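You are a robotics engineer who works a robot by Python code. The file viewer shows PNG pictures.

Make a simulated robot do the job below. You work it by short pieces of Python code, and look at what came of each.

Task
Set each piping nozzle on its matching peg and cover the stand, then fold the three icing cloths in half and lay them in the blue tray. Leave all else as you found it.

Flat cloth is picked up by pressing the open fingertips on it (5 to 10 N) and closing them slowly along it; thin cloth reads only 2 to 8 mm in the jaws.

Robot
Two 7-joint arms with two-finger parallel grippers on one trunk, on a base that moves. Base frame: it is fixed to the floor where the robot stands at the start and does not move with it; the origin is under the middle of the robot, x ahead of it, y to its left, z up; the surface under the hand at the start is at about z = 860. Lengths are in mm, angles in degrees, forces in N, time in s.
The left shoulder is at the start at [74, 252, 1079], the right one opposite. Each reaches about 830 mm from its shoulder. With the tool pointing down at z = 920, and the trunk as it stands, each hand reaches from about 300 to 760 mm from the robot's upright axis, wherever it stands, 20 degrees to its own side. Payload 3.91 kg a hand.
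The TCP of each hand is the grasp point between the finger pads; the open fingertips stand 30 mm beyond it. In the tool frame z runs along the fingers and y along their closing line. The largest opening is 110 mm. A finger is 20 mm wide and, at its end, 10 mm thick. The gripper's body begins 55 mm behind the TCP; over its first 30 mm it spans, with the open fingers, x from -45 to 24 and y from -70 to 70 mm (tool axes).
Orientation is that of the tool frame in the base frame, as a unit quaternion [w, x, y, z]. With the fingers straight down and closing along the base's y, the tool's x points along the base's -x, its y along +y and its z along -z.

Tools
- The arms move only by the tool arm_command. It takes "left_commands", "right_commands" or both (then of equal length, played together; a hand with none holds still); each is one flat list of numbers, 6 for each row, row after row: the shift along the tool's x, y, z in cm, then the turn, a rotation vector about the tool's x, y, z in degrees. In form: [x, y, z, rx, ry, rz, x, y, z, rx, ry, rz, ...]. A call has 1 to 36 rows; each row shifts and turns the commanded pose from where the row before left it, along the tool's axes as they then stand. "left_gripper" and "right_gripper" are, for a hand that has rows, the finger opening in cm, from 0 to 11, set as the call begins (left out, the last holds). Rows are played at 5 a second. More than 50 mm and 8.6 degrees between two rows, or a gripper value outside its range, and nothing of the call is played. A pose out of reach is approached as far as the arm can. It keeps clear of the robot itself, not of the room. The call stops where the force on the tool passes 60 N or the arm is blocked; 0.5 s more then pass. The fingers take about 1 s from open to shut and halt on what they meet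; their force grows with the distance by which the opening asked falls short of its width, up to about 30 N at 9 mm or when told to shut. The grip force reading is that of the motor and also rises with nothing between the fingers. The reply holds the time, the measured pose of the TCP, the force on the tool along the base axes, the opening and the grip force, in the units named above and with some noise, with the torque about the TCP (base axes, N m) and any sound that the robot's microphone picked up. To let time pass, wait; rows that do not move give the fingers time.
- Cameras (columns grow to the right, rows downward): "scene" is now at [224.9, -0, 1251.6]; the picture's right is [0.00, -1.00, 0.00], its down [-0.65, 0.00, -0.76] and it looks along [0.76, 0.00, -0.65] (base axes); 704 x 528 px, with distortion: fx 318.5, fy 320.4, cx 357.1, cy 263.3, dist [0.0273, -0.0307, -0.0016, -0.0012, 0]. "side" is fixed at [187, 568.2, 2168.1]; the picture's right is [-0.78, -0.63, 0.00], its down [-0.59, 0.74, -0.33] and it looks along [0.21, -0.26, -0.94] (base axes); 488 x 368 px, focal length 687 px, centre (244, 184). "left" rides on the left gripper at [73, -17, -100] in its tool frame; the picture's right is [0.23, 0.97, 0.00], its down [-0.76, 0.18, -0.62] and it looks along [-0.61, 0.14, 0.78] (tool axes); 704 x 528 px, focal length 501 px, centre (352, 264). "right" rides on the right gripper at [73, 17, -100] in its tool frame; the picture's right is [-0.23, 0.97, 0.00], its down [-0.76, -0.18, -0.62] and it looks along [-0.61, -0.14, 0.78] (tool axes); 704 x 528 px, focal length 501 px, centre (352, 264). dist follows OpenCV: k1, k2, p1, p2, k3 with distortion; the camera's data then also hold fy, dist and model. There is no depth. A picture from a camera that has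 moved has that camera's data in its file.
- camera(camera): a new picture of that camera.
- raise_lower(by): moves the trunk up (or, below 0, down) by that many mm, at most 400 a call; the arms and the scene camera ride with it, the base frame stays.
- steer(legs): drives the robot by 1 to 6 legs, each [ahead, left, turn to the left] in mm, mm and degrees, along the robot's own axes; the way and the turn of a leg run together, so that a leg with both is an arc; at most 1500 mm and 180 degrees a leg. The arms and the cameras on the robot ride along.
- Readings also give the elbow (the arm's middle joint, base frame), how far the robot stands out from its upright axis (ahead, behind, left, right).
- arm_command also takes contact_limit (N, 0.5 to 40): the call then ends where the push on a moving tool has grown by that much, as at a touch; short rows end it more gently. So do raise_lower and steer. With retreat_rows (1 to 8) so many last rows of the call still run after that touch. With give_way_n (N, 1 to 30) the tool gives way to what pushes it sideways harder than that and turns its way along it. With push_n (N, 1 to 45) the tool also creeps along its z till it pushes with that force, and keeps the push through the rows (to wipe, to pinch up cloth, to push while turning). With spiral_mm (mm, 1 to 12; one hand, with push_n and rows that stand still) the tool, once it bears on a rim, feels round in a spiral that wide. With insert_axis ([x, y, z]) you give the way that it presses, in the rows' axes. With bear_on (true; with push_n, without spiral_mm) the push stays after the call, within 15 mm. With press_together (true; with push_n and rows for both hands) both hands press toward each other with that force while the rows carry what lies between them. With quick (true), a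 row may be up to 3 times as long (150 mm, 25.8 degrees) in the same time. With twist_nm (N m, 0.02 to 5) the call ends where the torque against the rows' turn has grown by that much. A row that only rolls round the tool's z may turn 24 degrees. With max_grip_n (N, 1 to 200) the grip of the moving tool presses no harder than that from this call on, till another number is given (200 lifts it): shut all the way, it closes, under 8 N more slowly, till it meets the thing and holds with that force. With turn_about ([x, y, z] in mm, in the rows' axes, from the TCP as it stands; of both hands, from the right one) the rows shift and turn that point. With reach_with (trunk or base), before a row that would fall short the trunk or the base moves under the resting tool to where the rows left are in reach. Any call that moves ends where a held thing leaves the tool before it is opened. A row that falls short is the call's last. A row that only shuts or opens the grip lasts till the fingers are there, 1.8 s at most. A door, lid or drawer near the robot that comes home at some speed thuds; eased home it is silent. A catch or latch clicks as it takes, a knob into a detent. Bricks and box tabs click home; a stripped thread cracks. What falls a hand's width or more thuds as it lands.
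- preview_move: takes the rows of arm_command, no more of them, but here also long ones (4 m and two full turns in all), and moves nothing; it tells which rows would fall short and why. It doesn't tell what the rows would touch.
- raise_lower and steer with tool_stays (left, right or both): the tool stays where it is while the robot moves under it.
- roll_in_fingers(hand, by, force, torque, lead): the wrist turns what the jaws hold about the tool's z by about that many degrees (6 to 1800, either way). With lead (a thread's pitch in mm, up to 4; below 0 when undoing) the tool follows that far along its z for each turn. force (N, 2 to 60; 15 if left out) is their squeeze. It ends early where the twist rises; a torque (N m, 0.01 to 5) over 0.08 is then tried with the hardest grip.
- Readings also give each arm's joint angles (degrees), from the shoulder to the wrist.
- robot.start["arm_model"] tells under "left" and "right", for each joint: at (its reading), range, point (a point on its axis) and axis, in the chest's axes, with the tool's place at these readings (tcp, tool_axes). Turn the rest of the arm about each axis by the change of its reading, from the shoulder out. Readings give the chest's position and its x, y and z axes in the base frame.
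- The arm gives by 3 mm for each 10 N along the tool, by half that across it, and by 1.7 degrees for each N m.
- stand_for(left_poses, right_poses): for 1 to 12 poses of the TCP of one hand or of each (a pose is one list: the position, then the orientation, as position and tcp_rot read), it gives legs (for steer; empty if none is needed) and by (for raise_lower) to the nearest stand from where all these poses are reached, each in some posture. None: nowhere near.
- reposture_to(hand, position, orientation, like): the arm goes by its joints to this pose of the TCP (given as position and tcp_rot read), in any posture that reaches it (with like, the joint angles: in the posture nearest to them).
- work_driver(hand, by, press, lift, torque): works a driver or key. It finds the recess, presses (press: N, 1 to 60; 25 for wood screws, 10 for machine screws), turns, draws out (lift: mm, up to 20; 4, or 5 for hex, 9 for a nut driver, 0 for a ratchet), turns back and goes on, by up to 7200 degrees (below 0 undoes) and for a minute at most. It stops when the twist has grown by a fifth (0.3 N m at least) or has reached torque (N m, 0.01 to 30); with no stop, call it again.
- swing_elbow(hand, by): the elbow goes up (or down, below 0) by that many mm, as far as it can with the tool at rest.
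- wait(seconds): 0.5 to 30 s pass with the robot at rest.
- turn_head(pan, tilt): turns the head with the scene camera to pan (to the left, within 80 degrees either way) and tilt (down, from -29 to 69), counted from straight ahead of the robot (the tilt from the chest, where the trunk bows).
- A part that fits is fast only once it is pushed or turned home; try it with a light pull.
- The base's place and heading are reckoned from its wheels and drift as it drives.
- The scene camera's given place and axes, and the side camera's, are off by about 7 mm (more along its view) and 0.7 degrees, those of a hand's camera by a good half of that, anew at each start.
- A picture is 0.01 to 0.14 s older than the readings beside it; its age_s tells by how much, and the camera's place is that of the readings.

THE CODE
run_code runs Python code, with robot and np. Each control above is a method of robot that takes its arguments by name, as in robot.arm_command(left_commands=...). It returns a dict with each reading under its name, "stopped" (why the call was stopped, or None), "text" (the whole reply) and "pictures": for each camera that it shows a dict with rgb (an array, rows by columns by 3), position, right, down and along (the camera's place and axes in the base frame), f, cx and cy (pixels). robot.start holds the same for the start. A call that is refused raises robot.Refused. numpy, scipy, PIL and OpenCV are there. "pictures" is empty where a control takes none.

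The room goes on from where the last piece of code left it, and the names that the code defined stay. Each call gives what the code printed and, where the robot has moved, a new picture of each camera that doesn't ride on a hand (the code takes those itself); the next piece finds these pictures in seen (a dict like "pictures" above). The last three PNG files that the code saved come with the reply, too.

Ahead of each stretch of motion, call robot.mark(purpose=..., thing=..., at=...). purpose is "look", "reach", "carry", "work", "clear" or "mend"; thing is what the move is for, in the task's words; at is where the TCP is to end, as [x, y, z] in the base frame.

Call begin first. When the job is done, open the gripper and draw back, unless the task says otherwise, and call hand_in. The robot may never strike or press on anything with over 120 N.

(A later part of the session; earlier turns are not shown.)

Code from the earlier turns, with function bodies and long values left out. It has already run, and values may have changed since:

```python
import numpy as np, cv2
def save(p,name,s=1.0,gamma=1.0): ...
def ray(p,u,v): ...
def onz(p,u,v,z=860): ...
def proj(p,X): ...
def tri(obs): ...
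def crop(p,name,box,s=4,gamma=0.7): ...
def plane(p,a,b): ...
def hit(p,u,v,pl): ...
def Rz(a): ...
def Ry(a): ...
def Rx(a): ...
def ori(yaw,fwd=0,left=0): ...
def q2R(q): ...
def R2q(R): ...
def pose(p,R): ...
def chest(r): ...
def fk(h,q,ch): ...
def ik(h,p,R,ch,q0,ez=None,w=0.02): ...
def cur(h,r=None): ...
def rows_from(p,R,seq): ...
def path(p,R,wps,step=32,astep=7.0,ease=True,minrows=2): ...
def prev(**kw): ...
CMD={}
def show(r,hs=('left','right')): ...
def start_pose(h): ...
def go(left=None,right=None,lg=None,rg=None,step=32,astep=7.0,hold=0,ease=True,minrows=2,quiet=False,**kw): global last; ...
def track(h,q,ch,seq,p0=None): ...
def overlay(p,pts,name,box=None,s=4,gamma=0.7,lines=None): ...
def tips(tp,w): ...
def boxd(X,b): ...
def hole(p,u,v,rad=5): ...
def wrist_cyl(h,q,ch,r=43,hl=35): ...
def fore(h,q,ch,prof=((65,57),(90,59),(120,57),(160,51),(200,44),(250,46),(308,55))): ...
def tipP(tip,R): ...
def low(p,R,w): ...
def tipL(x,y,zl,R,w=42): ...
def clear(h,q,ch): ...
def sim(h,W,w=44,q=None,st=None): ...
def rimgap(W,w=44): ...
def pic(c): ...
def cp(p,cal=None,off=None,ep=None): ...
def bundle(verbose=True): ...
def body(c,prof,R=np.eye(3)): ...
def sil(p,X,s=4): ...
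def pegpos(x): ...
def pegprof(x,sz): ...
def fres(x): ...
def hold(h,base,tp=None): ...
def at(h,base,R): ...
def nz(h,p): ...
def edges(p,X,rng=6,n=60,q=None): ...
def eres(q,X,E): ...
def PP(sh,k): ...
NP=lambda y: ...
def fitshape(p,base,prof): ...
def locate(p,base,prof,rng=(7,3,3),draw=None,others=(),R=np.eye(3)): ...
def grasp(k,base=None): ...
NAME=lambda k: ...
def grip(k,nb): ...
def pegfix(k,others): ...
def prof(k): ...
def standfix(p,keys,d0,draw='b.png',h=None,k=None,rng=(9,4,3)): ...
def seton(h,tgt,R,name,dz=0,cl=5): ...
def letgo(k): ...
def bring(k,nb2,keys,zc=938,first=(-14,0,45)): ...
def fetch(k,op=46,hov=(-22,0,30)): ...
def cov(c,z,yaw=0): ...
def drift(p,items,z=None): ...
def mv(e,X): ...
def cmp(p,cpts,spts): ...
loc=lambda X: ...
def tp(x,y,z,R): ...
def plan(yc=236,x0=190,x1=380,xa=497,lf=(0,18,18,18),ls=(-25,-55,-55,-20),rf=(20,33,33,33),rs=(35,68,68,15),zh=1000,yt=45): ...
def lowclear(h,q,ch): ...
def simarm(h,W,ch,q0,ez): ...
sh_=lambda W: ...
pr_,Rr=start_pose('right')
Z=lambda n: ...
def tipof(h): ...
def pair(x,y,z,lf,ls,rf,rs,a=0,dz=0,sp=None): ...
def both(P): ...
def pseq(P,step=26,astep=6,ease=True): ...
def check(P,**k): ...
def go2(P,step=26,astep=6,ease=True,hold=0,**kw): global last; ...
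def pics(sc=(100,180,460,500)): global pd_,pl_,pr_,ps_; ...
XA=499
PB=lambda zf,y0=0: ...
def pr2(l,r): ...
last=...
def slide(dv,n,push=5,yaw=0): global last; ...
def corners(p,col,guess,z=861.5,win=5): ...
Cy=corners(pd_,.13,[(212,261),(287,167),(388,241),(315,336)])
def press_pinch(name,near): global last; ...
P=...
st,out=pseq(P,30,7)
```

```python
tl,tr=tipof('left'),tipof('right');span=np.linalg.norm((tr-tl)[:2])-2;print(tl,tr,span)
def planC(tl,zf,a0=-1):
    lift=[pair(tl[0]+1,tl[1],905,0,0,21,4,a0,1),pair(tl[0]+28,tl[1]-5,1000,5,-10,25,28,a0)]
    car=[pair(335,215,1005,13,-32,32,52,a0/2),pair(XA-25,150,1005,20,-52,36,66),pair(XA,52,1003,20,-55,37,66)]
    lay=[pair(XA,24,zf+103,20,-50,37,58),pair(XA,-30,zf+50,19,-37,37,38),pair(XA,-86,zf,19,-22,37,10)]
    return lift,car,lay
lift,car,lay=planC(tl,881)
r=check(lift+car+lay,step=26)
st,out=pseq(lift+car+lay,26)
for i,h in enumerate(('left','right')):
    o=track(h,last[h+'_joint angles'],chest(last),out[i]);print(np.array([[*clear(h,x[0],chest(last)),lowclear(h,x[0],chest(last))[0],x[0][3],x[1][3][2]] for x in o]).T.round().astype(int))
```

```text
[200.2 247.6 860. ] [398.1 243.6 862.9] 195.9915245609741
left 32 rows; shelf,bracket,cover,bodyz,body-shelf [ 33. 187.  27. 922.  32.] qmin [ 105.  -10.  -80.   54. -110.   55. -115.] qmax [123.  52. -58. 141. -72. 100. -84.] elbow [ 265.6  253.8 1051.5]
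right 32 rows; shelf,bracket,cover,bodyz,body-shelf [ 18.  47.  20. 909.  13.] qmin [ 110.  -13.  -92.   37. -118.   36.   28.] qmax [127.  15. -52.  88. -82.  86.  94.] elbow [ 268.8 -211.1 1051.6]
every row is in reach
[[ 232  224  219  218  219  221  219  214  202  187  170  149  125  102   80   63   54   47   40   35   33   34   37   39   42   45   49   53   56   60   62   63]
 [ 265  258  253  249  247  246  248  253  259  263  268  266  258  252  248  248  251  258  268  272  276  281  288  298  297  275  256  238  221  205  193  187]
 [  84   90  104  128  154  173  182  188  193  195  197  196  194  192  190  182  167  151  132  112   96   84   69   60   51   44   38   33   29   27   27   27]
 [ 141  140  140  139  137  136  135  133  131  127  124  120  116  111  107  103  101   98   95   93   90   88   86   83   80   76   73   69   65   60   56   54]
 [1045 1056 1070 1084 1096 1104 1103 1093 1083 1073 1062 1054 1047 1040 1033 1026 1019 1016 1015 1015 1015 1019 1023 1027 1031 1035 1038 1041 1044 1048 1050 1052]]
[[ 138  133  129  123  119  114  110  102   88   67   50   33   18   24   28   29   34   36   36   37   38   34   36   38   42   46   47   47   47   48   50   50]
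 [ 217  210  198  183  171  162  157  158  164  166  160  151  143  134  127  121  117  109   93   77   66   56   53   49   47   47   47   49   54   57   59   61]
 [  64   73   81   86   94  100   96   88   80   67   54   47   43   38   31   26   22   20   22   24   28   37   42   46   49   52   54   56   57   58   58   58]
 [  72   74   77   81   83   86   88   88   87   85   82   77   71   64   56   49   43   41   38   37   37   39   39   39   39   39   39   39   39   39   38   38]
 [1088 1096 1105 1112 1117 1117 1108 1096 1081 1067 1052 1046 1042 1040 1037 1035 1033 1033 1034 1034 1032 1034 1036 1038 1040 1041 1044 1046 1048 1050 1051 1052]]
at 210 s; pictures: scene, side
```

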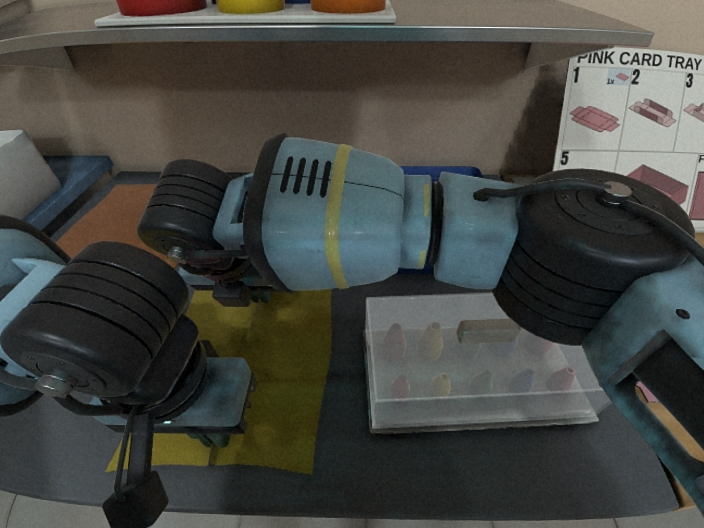

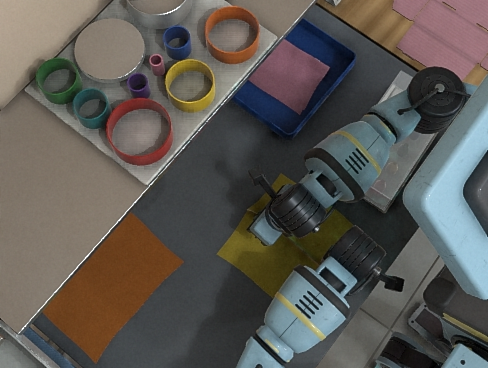

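```python
def planC(tl,zf,a0=-1):
    lift=[pair(tl[0]+1,tl[1],905,0,0,21,5,a0,1),pair(tl[0]+26,tl[1]-5,1000,5,-10,25,36,a0)]
    car=[pair(330,215,1005,13,-32,31,59,a0/2),pair(XA-25,150,1005,20,-52,36,67),pair(XA,52,1003,20,-55,37,66)]
    lay=[pair(XA,24,zf+103,20,-50,37,58),pair(XA,-30,zf+50,19,-37,37,38),pair(XA,-86,zf,19,-22,37,10)]
    return lift,car,lay
lift,car,lay=planC(tl,881)
r=check(lift+car,step=22)
if r[:,[0,1,2,4]].min()>15:
    robot.mark(purpose='carry',thing='yellow icing cloth',at=lay[-1][0][0].tolist())
    go2(lift+car,step=22,max_grip_n=200)
    pics((250,120,560,330))
```

```text
left 26 rows; shelf,bracket,cover,bodyz,body-shelf [ 33. 246.  84. 954.  32.] qmin [ 104.   25.  -78.   90.  -98.   55. -115.] qmax [124.  52. -58. 141. -72. 101. -84.] elbow [ 253.8  455.7 1014.6]
right 26 rows; shelf,bracket,cover,bodyz,body-shelf [ 33.  63.  19. 934.  26.] qmin [ 110.  -13.  -92.   37. -119.   35.   28.] qmax [125.  13. -53.  93. -81.  86.  98.] elbow [ 268.8 -193.1 1031.8]
every row is in reach
left [ 490.    75.6 1015.4] z [0.345, -0.767, -0.541] F [1.2, 0.2, -0.1] w 2.2 g 29.9 el [254.1, 454.9, 1010.1] q [105.6, 24.2, -60.7, 89.8, -98.8, 55.1, -110.6]
right [ 677.2   29.7 1008. ] z [0.604, 0.727, -0.328] F [-2.6, -0.3, -0.1] w 2.4 g 11.4 el [268.9, -192.9, 1028.9] q [109.2, 9.4, -52.8, 38.2, -81.1, 41.9, 28.3]
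t 216.1 stopped None ["left joints allow a turn about the tool's z of: [60.0, -310.0]", "right joints allow a turn about the tool's z of: [150.0, -200.0]"] chest [-74.1, 93.4, 1090.3] base [-128.9, 95.3, -0.7]
at 216 s; pictures: scene, side, left.png, right.png, scene.png
```

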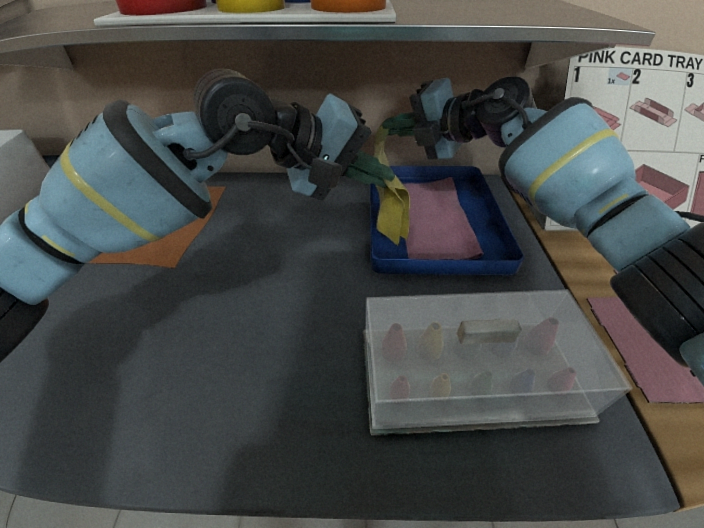

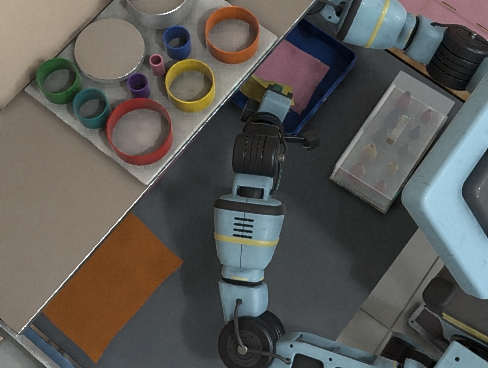

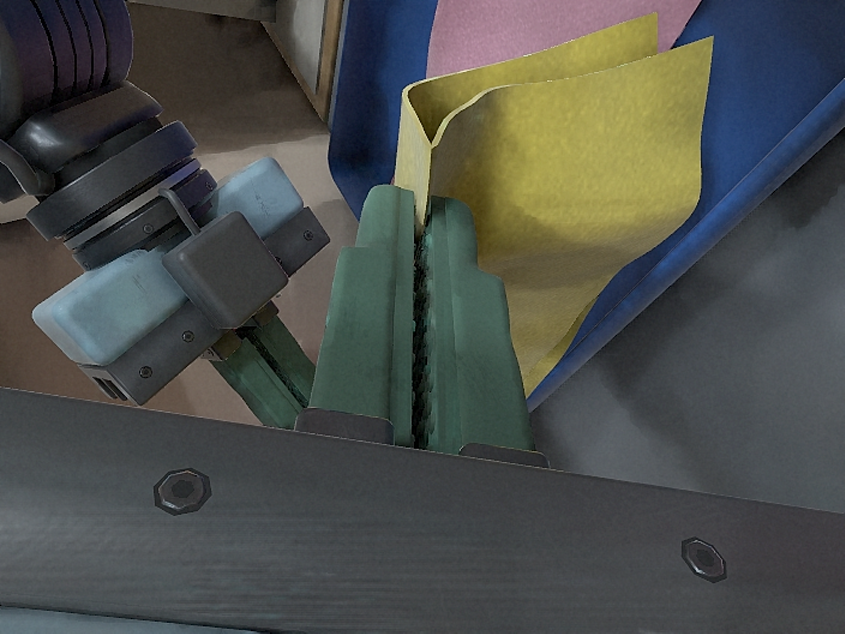

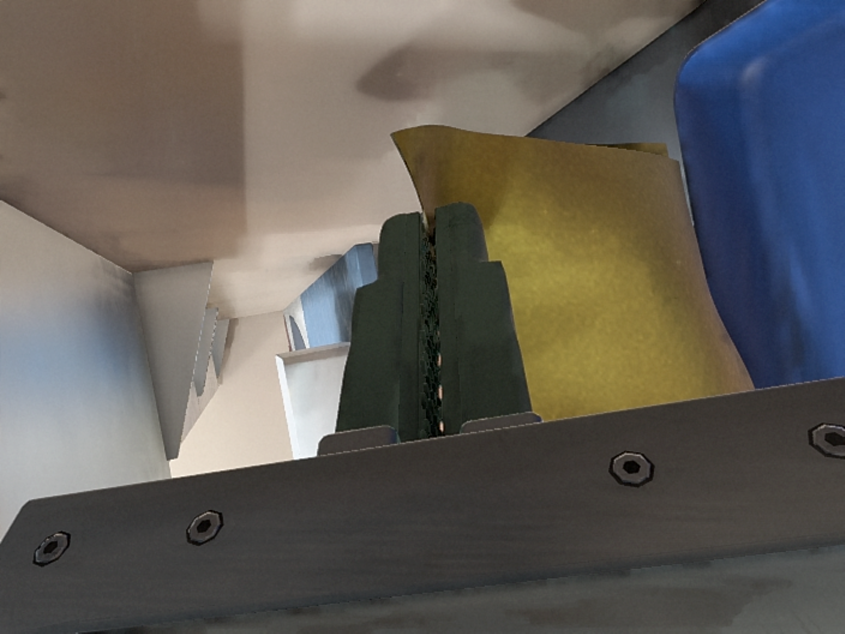

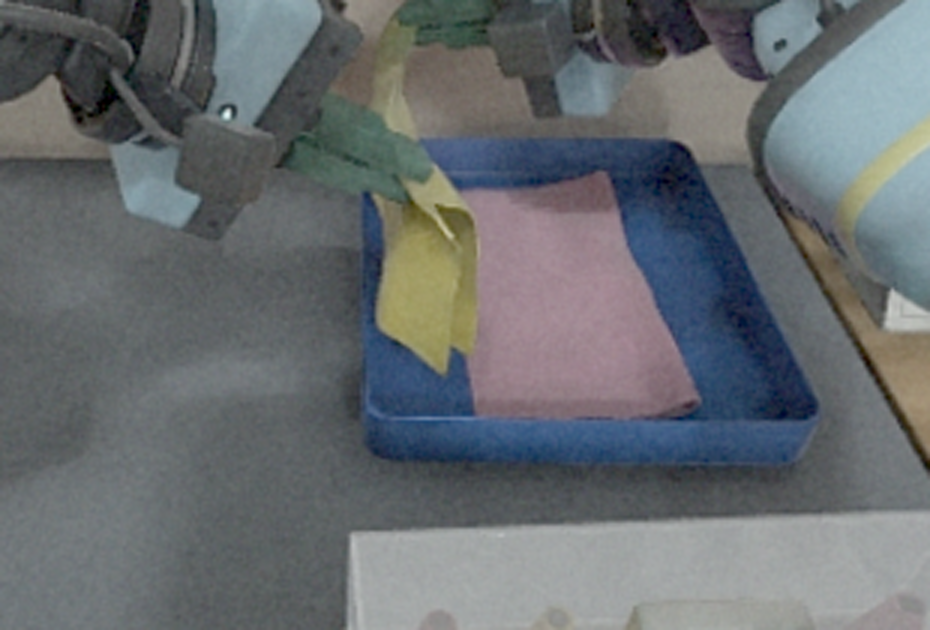

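```python
lay=[pair(XA,20,992,20,-52,37,60),pair(XA,-34,935,19,-38,37,39),pair(XA,-88,883,19,-22,37,10)]
r=check(lay,step=18)
if r[:,[0,1,2,4]].min()>15:
    go2(lay,step=18)
    pics((330,130,560,300))
```

```text
left 14 rows; shelf,bracket,cover,bodyz,body-shelf [ 34. 185.  27. 924.  39.] qmin [ 106.  -11.  -79.   54. -110.   55. -111.] qmax [ 115.   23.  -61.   89. -100.   68. -107.] elbow [ 265.2  251.3 1051.3]
right 14 rows; shelf,bracket,cover,bodyz,body-shelf [ 29.  40.  32. 911.  54.] qmin [ 110.   10.  -79.   38. -109.   43.   27.] qmax [115.  15. -53.  40. -82.  54.  29.] elbow [ 268.8 -213.2 1053.1]
every row is in reach
left [488.4 -78.3 910. ] z [0.321, -0.359, -0.877] F [1.2, 0.3, -0.2] w 2.2 g 29.7 el [264.9, 252.0, 1052.1] q [115.1, -10.5, -79.4, 53.7, -109.8, 68.1, -111.6]
right [677.4 -91.8 907. ] z [0.602, 0.141, -0.786] F [-2.6, 0.1, 0.4] w 2.4 g 12.0 el [269.1, -213.1, 1052.9] q [115.5, 13.7, -79.1, 38.3, -108.5, 54.1, 29.1]
t 220.4 stopped None ["left joints allow a turn about the tool's z of: [60.0, -40.0]", "right joints allow a turn about the tool's z of: [150.0, -200.0]"] chest [-74.1, 93.1, 1090.3] base [-128.9, 95.3, -0.7]
at 220 s; pictures: scene, side, left.png, right.png, scene.png
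```

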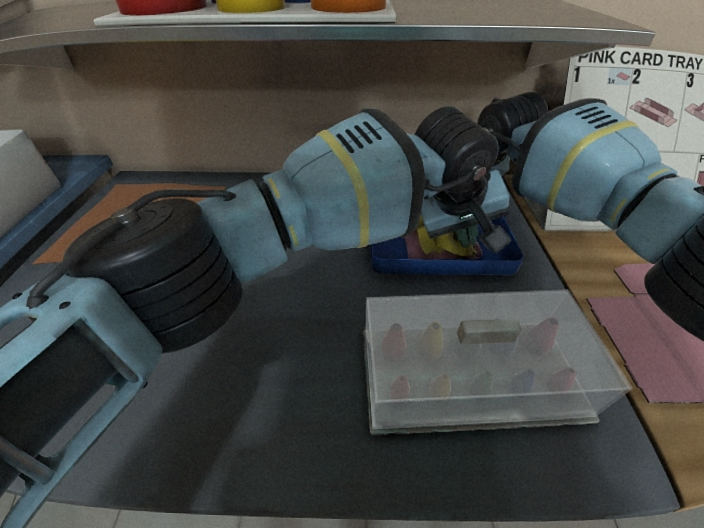

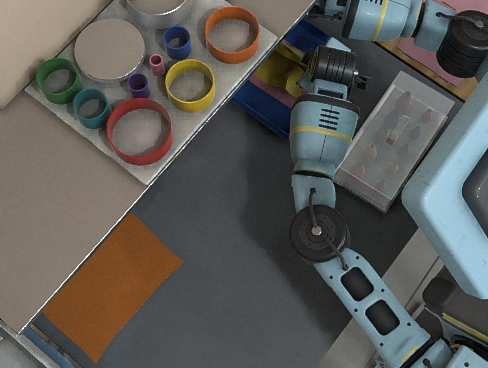

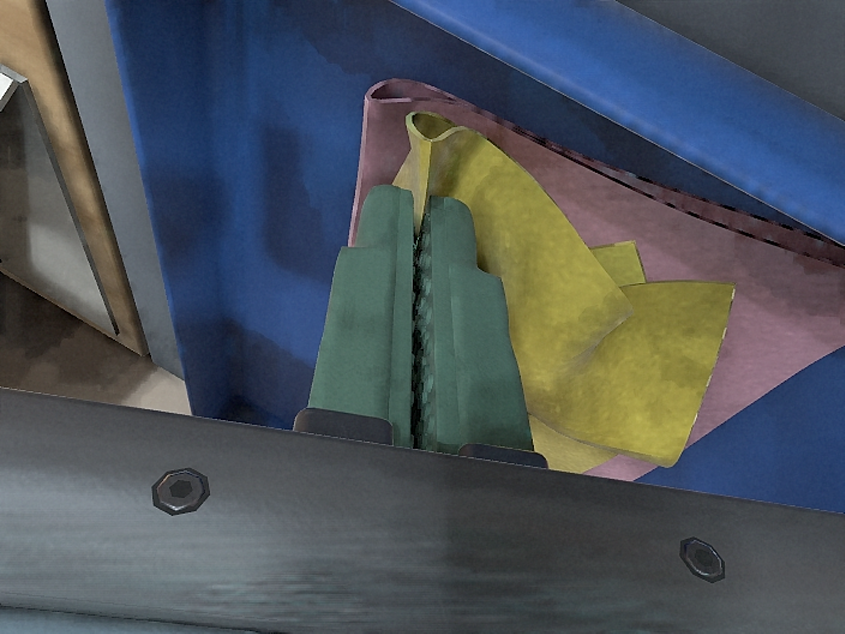

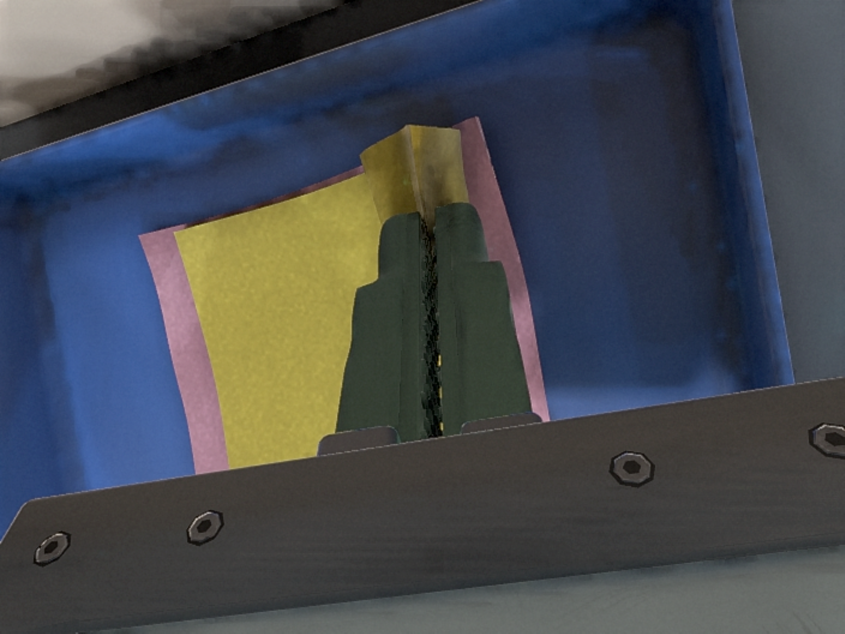

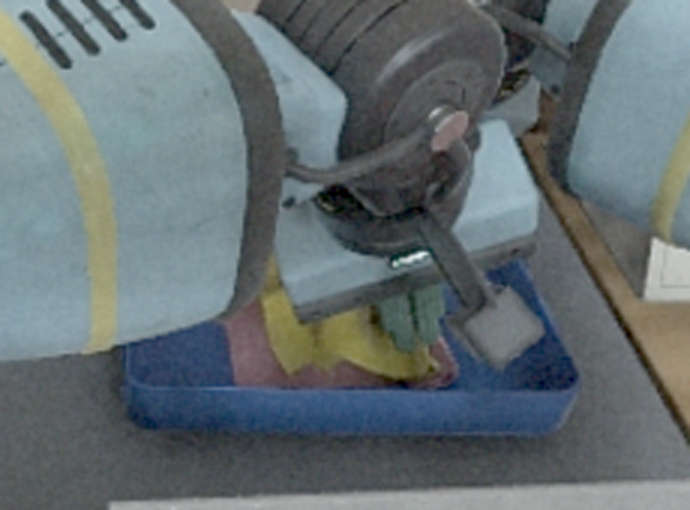

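```python
def pairY(x,y,z,lf,ls,rf,rs,dy=0,sp=None):
    sp=sp or span;n=np.array([x,y+dy/2,z],float);f=np.array([x+np.sqrt(sp**2-dy**2),y-dy/2,z],float)
    return tipP(n,ori(0,lf,ls)),tipP(f,ori(180,rf,rs))
up=[pairY(XA-2,-50,935,12,-45,37,38),pairY(XA-4,0,985,8,-62,36,60),pairY(XA-4,42,998,7,-66,35,66,14)]
lay=[pairY(XA-4,18,976,7,-62,35,56,14),pairY(XA-4,-42,925,8,-48,36,34,8),pairY(XA-4,-100,885,10,-37,37,8)]
r=check(up+lay,step=18)
st,out=pseq(up+lay,18)
for i,h in enumerate(('left','right')):
    o=track(h,last[h+'_joint angles'],chest(last),out[i]);print(np.array([[*clear(h,x[0],chest(last)),*lowclear(h,x[0],chest(last)),x[0][3],x[1][3][2]] for x in o]).T.round().astype(int))
```

```text
left 25 rows; shelf,bracket,cover,bodyz,body-shelf [ 40. 191.  28. 906.  55.] qmin [  99.   -9.  -79.   53. -109.   57. -132.] qmax [ 115.   20.  -51.   79.  -80.   67. -111.] elbow [ 267.   271.4 1024.6]
right 25 rows; shelf,bracket,cover,bodyz,body-shelf [ 34.  36.  36. 912.  60.] qmin [ 109.   11.  -81.   38. -110.   45.   25.] qmax [116.  17. -52.  42. -79.  55.  30.] elbow [ 266.9 -225.2 1055.6]
every row is in reach
[[  59   54   49   46   45   46   47   44   42   45   43   41   40   43   49   52   56   58   59   62   65   68   72   74   75]
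 [ 191  203  219  236  255  275  294  314  325  325  320  315  310  319  323  325  328  320  301  282  264  247  230  217  211]
 [  28   31   36   41   46   52   58   65   71   75   85   97  102   90   75   65   58   53   50   46   43   40   38   37   36]
 [ 925  928  931  935  938  942  948  955  960  962  965  968  967  960  951  945  939  934  929  925  920  915  911  908  906]
 [ 138  129  119  110  101   93   83   73   66   62   58   55   55   63   74   81   89   97  105  112  120  127  134  140  142]
 [  55   59   62   65   68   70   72   74   75   76   78   79   79   78   77   76   74   72   70   67   64   61   57   54   53]
 [1050 1045 1039 1031 1023 1015 1009 1002  994  986  982  979  976  978  980  985  990  995 1000 1005 1009 1014 1019 1023 1025]]
[[  47   45   44   43   44   42   38   34   34   39   38   39   40   36   36   36   38   40   43   43   42   42   44   46   46]
 [  55   51   44   38   36   37   38   37   38   44   50   56   57   53   49   45   42   40   40   40   42   47   50   52   54]
 [  61   62   63   63   61   60   58   55   51   44   41   37   36   42   46   50   53   56   59   61   63   65   66   66   66]
 [ 912  914  916  919  922  925  931  938  944  946  950  952  952  948  941  936  931  927  923  920  919  917  916  916  916]
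 [ 100   93   86   79   74   70   65   61   60   63   61   60   60   61   63   65   67   70   74   78   82   87   94  100  103]
 [  39   39   40   41   41   41   41   41   41   40   40   39   38   38   38   39   39   40   40   41   41   41   41   42   42]
 [1053 1052 1050 1048 1045 1042 1041 1039 1035 1031 1031 1031 1031 1036 1038 1040 1042 1044 1045 1048 1050 1053 1054 1055 1056]]
at 220 s; pictures: scene, side
```

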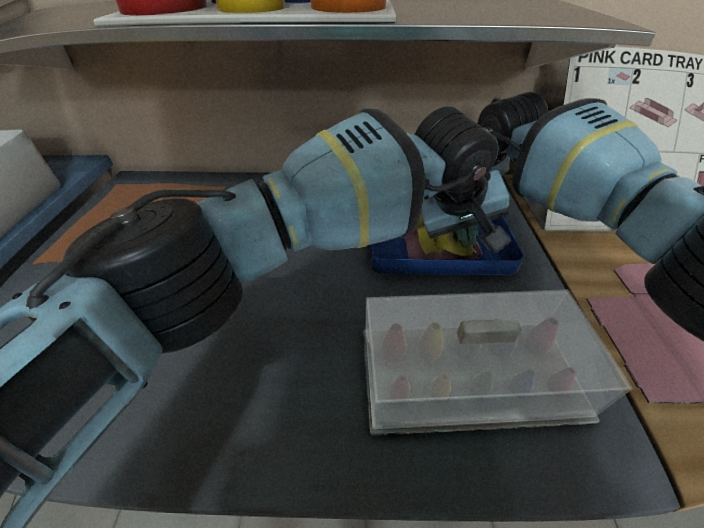

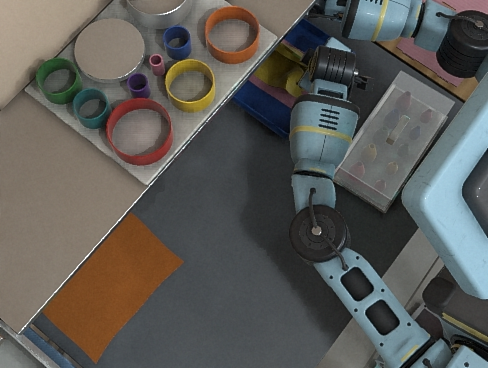

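```python
robot.mark(purpose='mend',thing='yellow icing cloth',at=lay[-1][0][0].tolist())
go2(up,step=18)
pics((250,120,560,330))
```

```text
left [ 490.8   75.7 1010.9] z [0.115, -0.907, -0.406] F [-0.3, 0.3, -0.1] w 2.2 g 29.8 el [250.1, 435.1, 976.2] q [98.9, 20.2, -50.8, 79.0, -79.4, 59.9, -132.7]
right [ 673.6   12.8 1008.2] z [0.57, 0.749, -0.338] F [-0.7, -0.6, -1.0] w 2.4 g 12.1 el [268.0, -202.0, 1032.0] q [109.5, 10.8, -51.8, 37.1, -77.8, 45.9, 24.6]
t 223.6 stopped None ["left joints allow a turn about the tool's z of: [40.0, -360.0]", "right joints allow a turn about the tool's z of: [150.0, -190.0]"] chest [-74.1, 93.3, 1090.3] base [-128.9, 95.3, -0.7]
at 224 s; pictures: scene, side, left.png, right.png, scene.png
```

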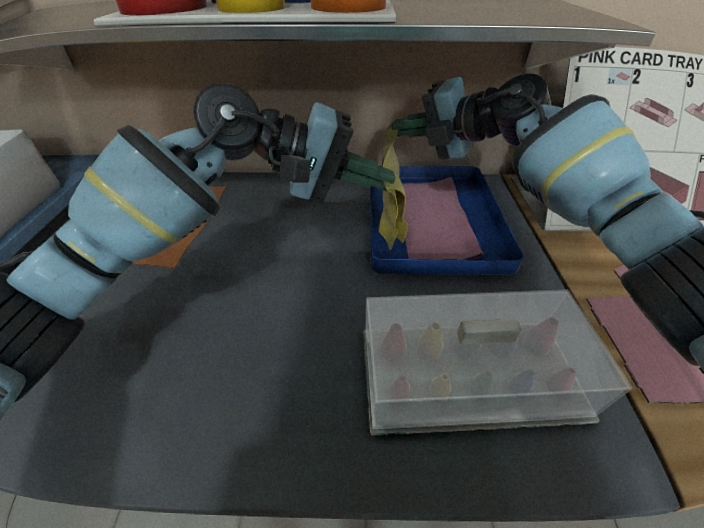

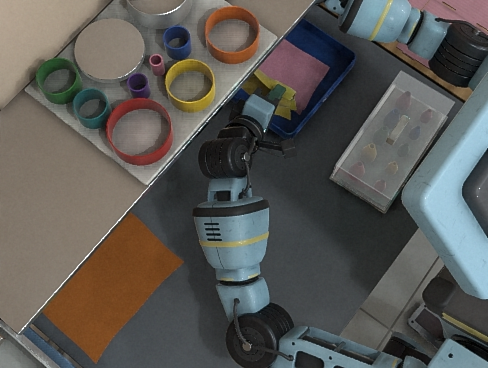

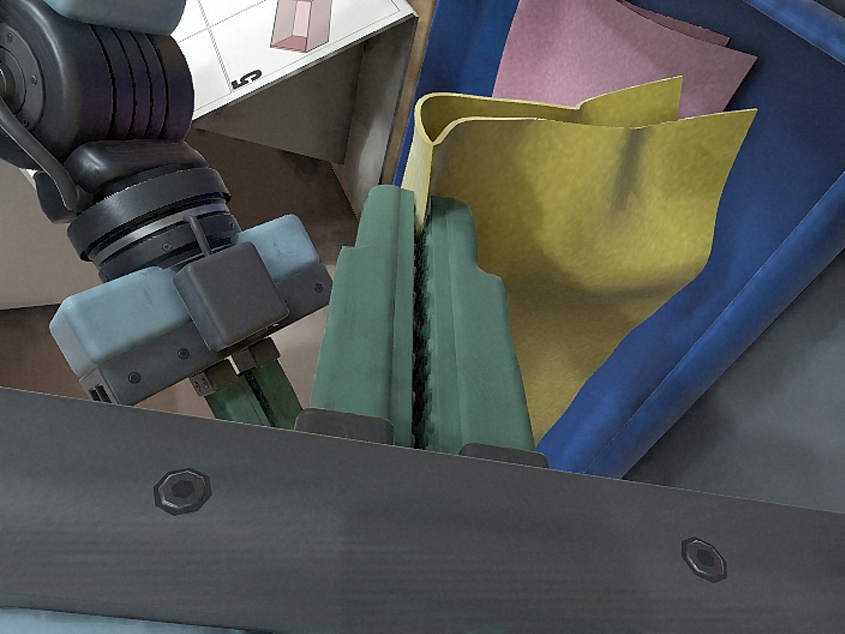

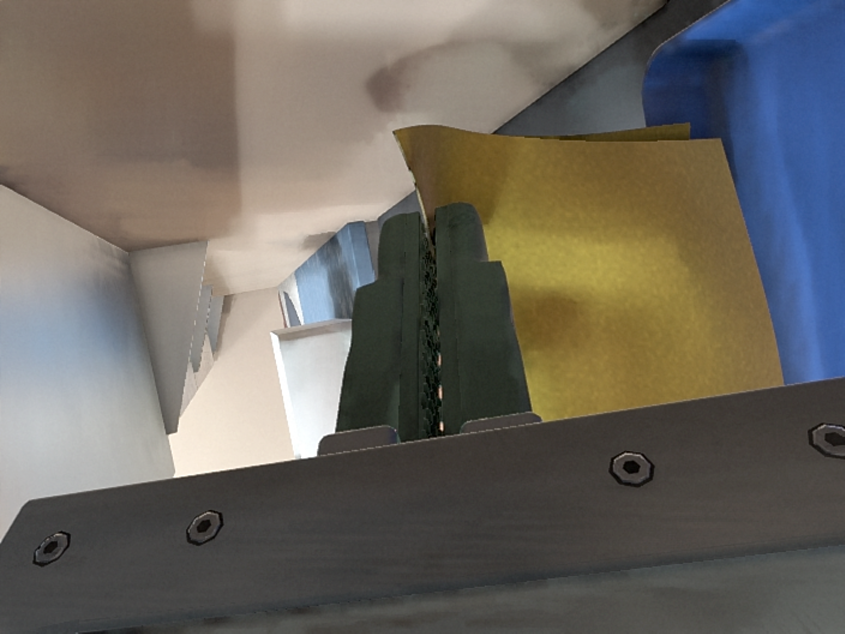

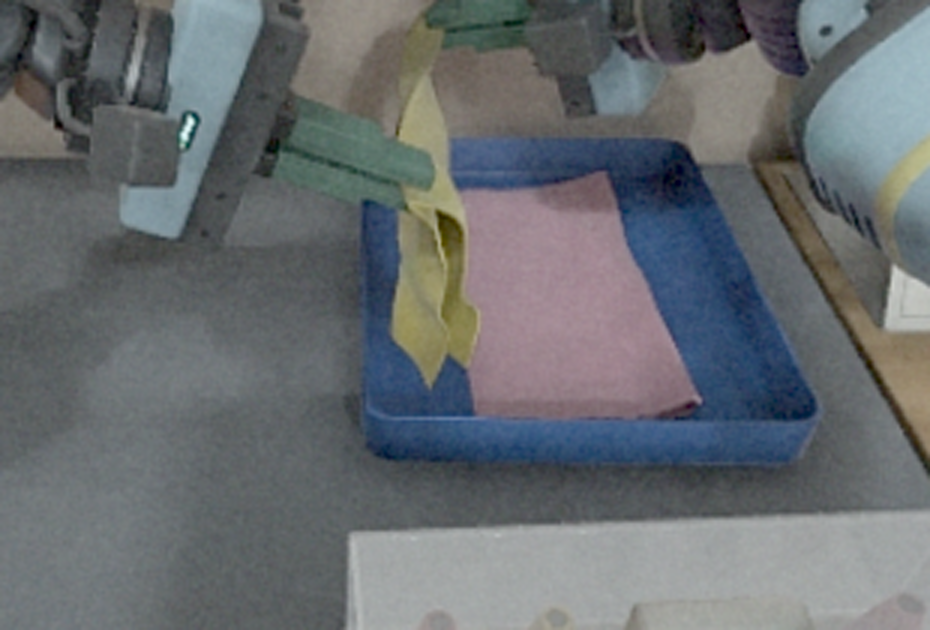

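```python
lay=[pairY(XA-4,34,978,7,-64,35,61,14),pairY(XA-4,0,964,7,-59,35,52,14),pairY(XA-4,-45,937,8,-50,36,37,10),pairY(XA-4,-80,908,9,-43,37,21,4),pairY(XA-4,-102,886,10,-38,37,8)]
r=check(lay,step=16)
if r[:,[0,1,2,4]].min()>15:
    go2(lay,step=16)
    pics((330,130,560,300))
```

```text
left 15 rows; shelf,bracket,cover,bodyz,body-shelf [ 44. 212.  36. 906.  61.] qmin [  98.   -7.  -71.   53.  -99.   59. -132.] qmax [ 109.   20.  -51.   79.  -80.   61. -122.] elbow [ 266.8  272.3 1022.9]
right 15 rows; shelf,bracket,cover,bodyz,body-shelf [ 35.  31.  34. 917.  65.] qmin [ 109.   11.  -80.   38. -110.   45.   25.] qmax [116.  18. -53.  42. -79.  55.  30.] elbow [ 266.6 -226.4 1055.8]
every row is in reach
left [489.2 -84.4 909.8] z [0.166, -0.608, -0.776] F [-0.2, 0.5, 0.1] w 2.2 g 30.3 el [266.9, 271.9, 1023.1] q [109.4, -7.2, -71.2, 52.5, -99.0, 61.2, -122.7]
right [ 673.2 -104.9  909.9] z [0.602, 0.113, -0.79] F [-0.7, -0.2, 0.0] w 2.4 g 12.2 el [267.0, -226.2, 1055.9] q [116.0, 16.0, -80.4, 41.5, -109.6, 55.1, 30.0]
t 228.4 stopped None ["left joints allow a turn about the tool's z of: [50.0, -300.0]", "right joints allow a turn about the tool's z of: [150.0, -200.0]"] chest [-74.1, 93.2, 1090.3] base [-128.9, 95.3, -0.7]
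at 228 s; pictures: scene, side, left.png, right.png, scene.png
```

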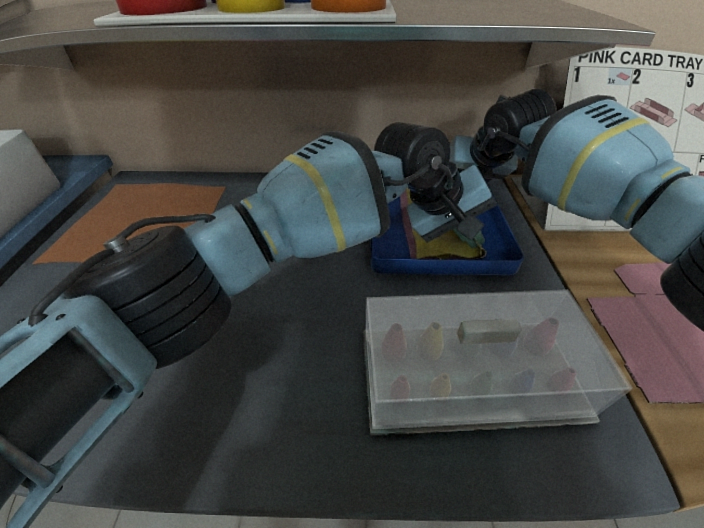

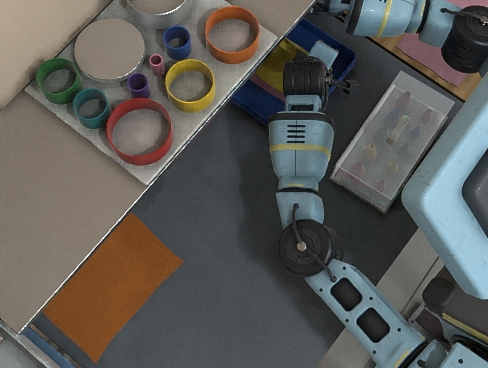

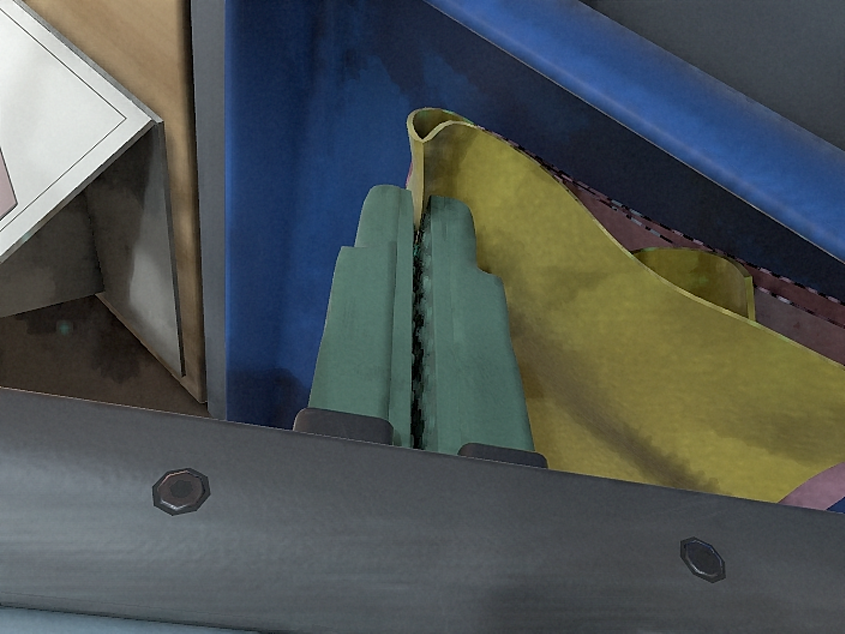

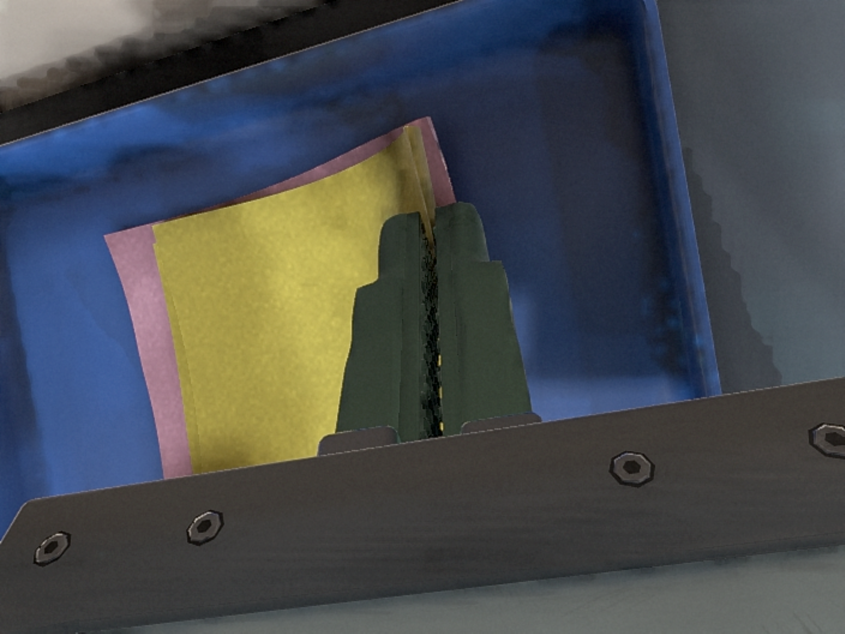

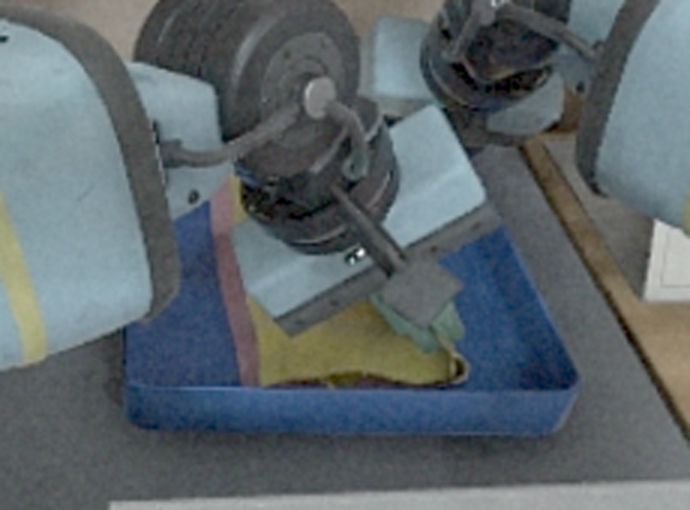

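```python
up=[pairY(XA-4,-60,935,8,-48,36,36),pairY(XA-4,-5,990,6,-64,35,62),pairY(XA-4,50,1016,5,-71,34,71,10),pairY(XA-4,105,1012,5,-70,33,71,14),pairY(XA-4,125,990,5,-64,33,64,14)]
lay=[pairY(XA-4,80,986,5,-63,33,63,14),pairY(XA-4,35,962,6,-56,34,53,12),pairY(XA-4,-20,932,7,-49,35,38,8),pairY(XA-4,-70,904,9,-42,37,20,4),pairY(XA-4,-100,886,10,-38,37,8)]
r=check(up,step=20)
st,out=pseq(up+lay,20)
for i,h in enumerate(('left','right')):
    o=track(h,last[h+'_joint angles'],chest(last),out[i]);print(np.array([[*clear(h,x[0],chest(last)),*lowclear(h,x[0],chest(last)),x[0][3],x[1][3][2]] for x in o]).T.round().astype(int))
```

```text
left 19 rows; shelf,bracket,cover,bodyz,body-shelf [ 29. 216.  37. 908.  45.] qmin [  96.   -6.  -71.   54.  -99.   58. -139.] qmax [ 109.   28.  -45.   80.  -72.   68. -122.] elbow [231.9 480.7 973.4]
right 19 rows; shelf,bracket,cover,bodyz,body-shelf [ 32.  29.  27. 917.  48.] qmin [ 110.   -3.  -79.   21. -108.   44.   19.] qmax [116.  18. -49.  42. -74.  55.  30.] elbow [ 271.8 -123.6 1057.4]
every row is in reach
[[  74   70   65   59   54   50   47   45   42   39   35   31   31   31   31   31   32   33   34   34   35   40   44   48   52   55   58   62   66   71   74   76]
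 [ 216  224  235  247  260  275  294  312  332  332  328  322  309  295  279  266  256  255  269  287  300  313  315  320  326  312  291  271  251  232  219  214]
 [  37   38   41   46   51   56   62   68   74   79   88  100  113  125  140  154  166  167  150  130  114   97   81   68   58   53   49   45   41   38   37   36]
 [ 908  913  919  926  933  939  946  953  959  963  970  976  977  977  976  975  968  963  962  961  959  953  948  943  938  933  927  922  917  912  907  906]
 [ 138  131  122  113  104   95   85   75   67   61   53   47   45   45   46   47   55   62   63   64   67   75   82   89   96  103  110  117  125  133  139  142]
 [  54   56   59   61   64   66   68   70   72   74   75   76   77   78   79   79   80   80   79   78   78   77   76   74   72   70   68   65   62   58   55   53]
 [1022 1020 1018 1016 1013 1010 1004  998  991  984  981  977  972  969  969  968  971  973  974  976  981  985  988  992  995  999 1003 1008 1012 1016 1019 1021]]
[[  44   42   40   39   39   36   33   32   34   38   36   34   37   39   40   42   42   41   43   43   39   40   41   40   40   41   40   40   41   42   44   45]
 [  50   46   36   31   30   32   30   29   32   36   40   44   54   59   68   77   90   97   84   71   63   59   56   51   48   45   43   45   47   49   51   52]
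 [  67   68   68   67   66   64   61   58   53   46   44   41   34   29   27   28   35   41   34   30   35   40   45   49   52   56   61   64   66   68   68   68]
 [ 917  919  921  924  926  930  935  940  945  949  956  962  965  964  964  962  954  947  946  945  943  937  932  929  926  923  922  920  918  918  917  917]
 [  98   90   82   76   71   67   63   60   60   63   56   50   48   49   50   52   59   66   67   68   67   69   70   71   72   74   76   80   85   92   98  102]
 [  42   42   41   41   41   40   40   39   39   38   37   37   36   34   32   28   24   22   26   30   32   34   35   36   37   38   39   41   42   42   42   42]
 [1055 1055 1053 1051 1049 1047 1044 1041 1038 1033 1034 1035 1035 1036 1039 1044 1052 1056 1049 1043 1043 1042 1043 1044 1046 1048 1050 1052 1054 1056 1057 1058]]
at 228 s; pictures: scene, side
```

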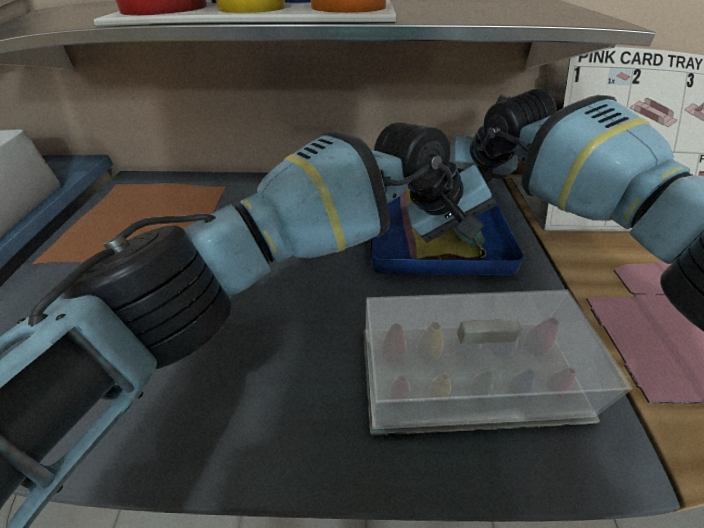

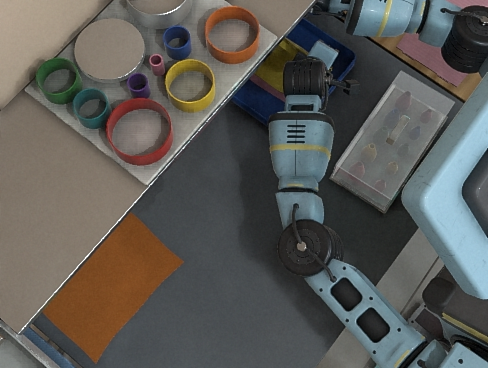

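```python
up=[pairY(XA-4,-60,935,8,-48,37,36),pairY(XA-4,-5,990,6,-64,37,62),pairY(XA-4,50,1016,5,-71,37,71,10),pairY(XA-4,105,1012,5,-70,37,71,14),pairY(XA-4,125,994,5,-65,37,65,14)]
r=check(up,step=20)
if r[:,[0,1,2,4]].min()>15:
    go2(up,step=20)
    pics((250,120,560,330))
```

```text
left 19 rows; shelf,bracket,cover,bodyz,body-shelf [ 30. 216.  37. 908.  45.] qmin [  96.   -6.  -71.   54.  -99.   58. -139.] qmax [ 109.   28.  -45.   80.  -72.   68. -122.] elbow [231.5 480.8 972.5]
right 19 rows; shelf,bracket,cover,bodyz,body-shelf [ 35.  31.  19. 917.  49.] qmin [ 108.    2.  -79.   34. -108.   37.   27.] qmax [116.  19. -52.  42. -78.  55.  32.] elbow [ 271.6 -151.7 1037. ]
every row is in reach
left [ 492.2  158.8 1006.9] z [0.082, -0.903, -0.423] F [-0.4, 0.3, 0.1] w 2.2 g 30.3 el [231.9, 479.9, 972.0] q [96.5, 28.0, -45.7, 79.3, -73.2, 68.2, -139.2]
right [ 671.9   96.6 1003.8] z [0.601, 0.725, -0.336] F [-1.0, -0.3, -0.5] w 2.4 g 11.3 el [272.2, -151.9, 1036.1] q [110.8, 2.6, -57.2, 34.8, -82.6, 37.2, 31.9]
t 232.5 stopped None ["left joints allow a turn about the tool's z of: [30.0, -360.0]", "right joints allow a turn about the tool's z of: [140.0, -200.0]"] chest [-74.0, 93.4, 1090.3] base [-128.9, 95.3, -0.7]
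at 233 s; pictures: scene, side, left.png, right.png, scene.png
```

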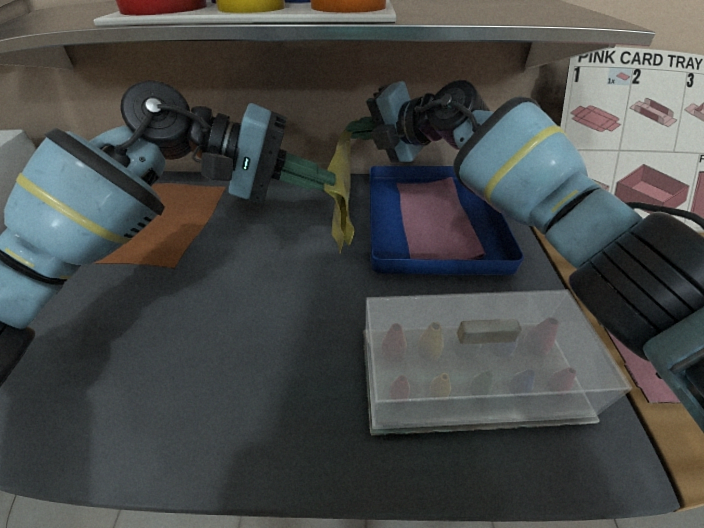

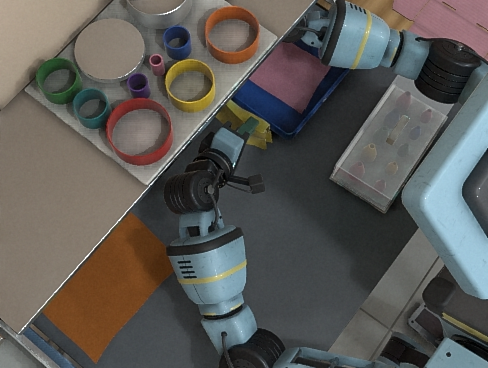

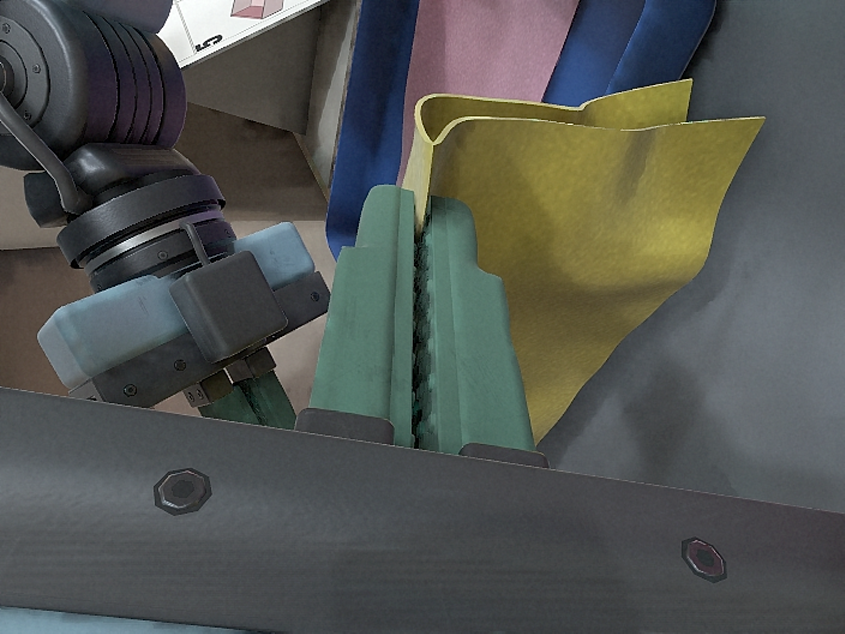

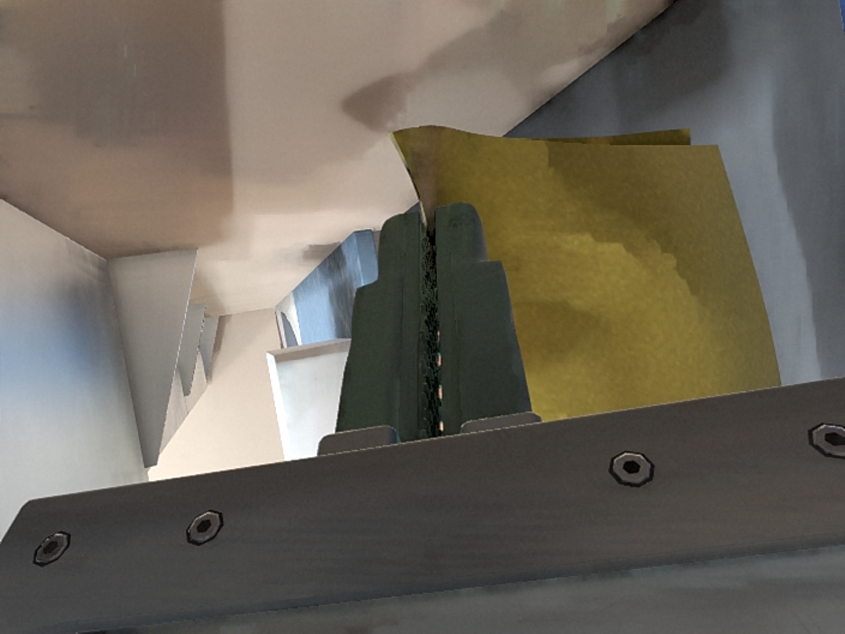

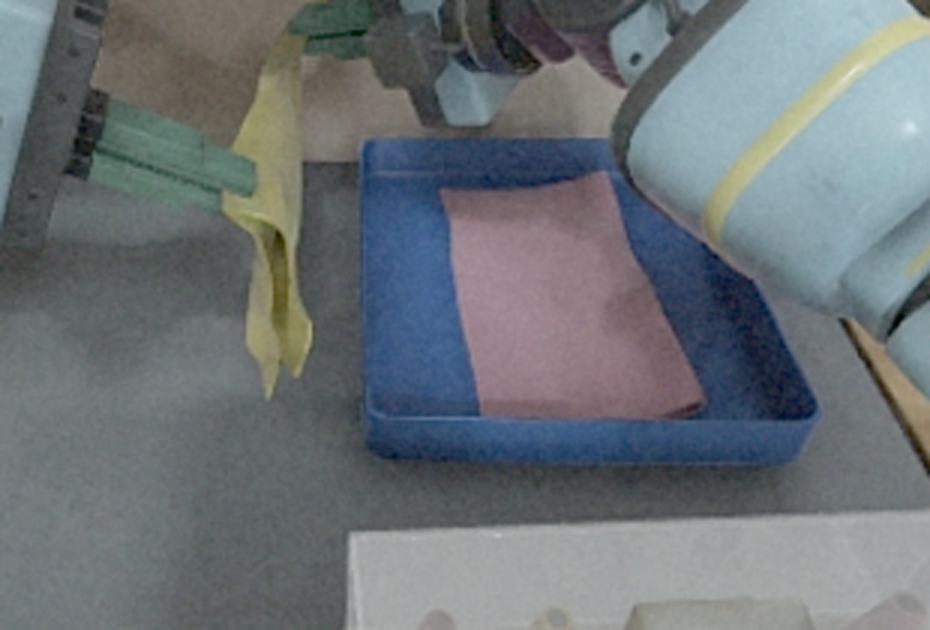

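```python
pics((330,130,560,300))
print(tipof('left'),tipof('right'))
lay=[pairY(XA-4,80,986,5,-63,37,63,14),pairY(XA-4,35,962,6,-56,37,53,12),pairY(XA-4,-20,932,7,-49,37,38,8),pairY(XA-4,-70,904,9,-42,37,20,4),pairY(XA-4,-100,886,10,-38,37,8)]
r=check(lay,step=18)
```

```text
[494.6 131.7 994.2] [689.9 118.4 993.7]
left 17 rows; shelf,bracket,cover,bodyz,body-shelf [ 32. 214.  36. 906.  59.] qmin [  97.   -7.  -70.   53. -101.   62. -138.] qmax [ 109.   27.  -46.   80.  -74.   67. -122.] elbow [ 266.7  273.7 1019.9]
right 17 rows; shelf,bracket,cover,bodyz,body-shelf [ 41.  46.  23. 917.  64.] qmin [ 110.    4.  -82.   36. -108.   38.   30.] qmax [117.  17. -57.  42. -83.  55.  32.] elbow [ 267.  -225.6 1058.2]
every row is in reach
at 233 s; pictures: scene, side, left.png, right.png, scene.png
```

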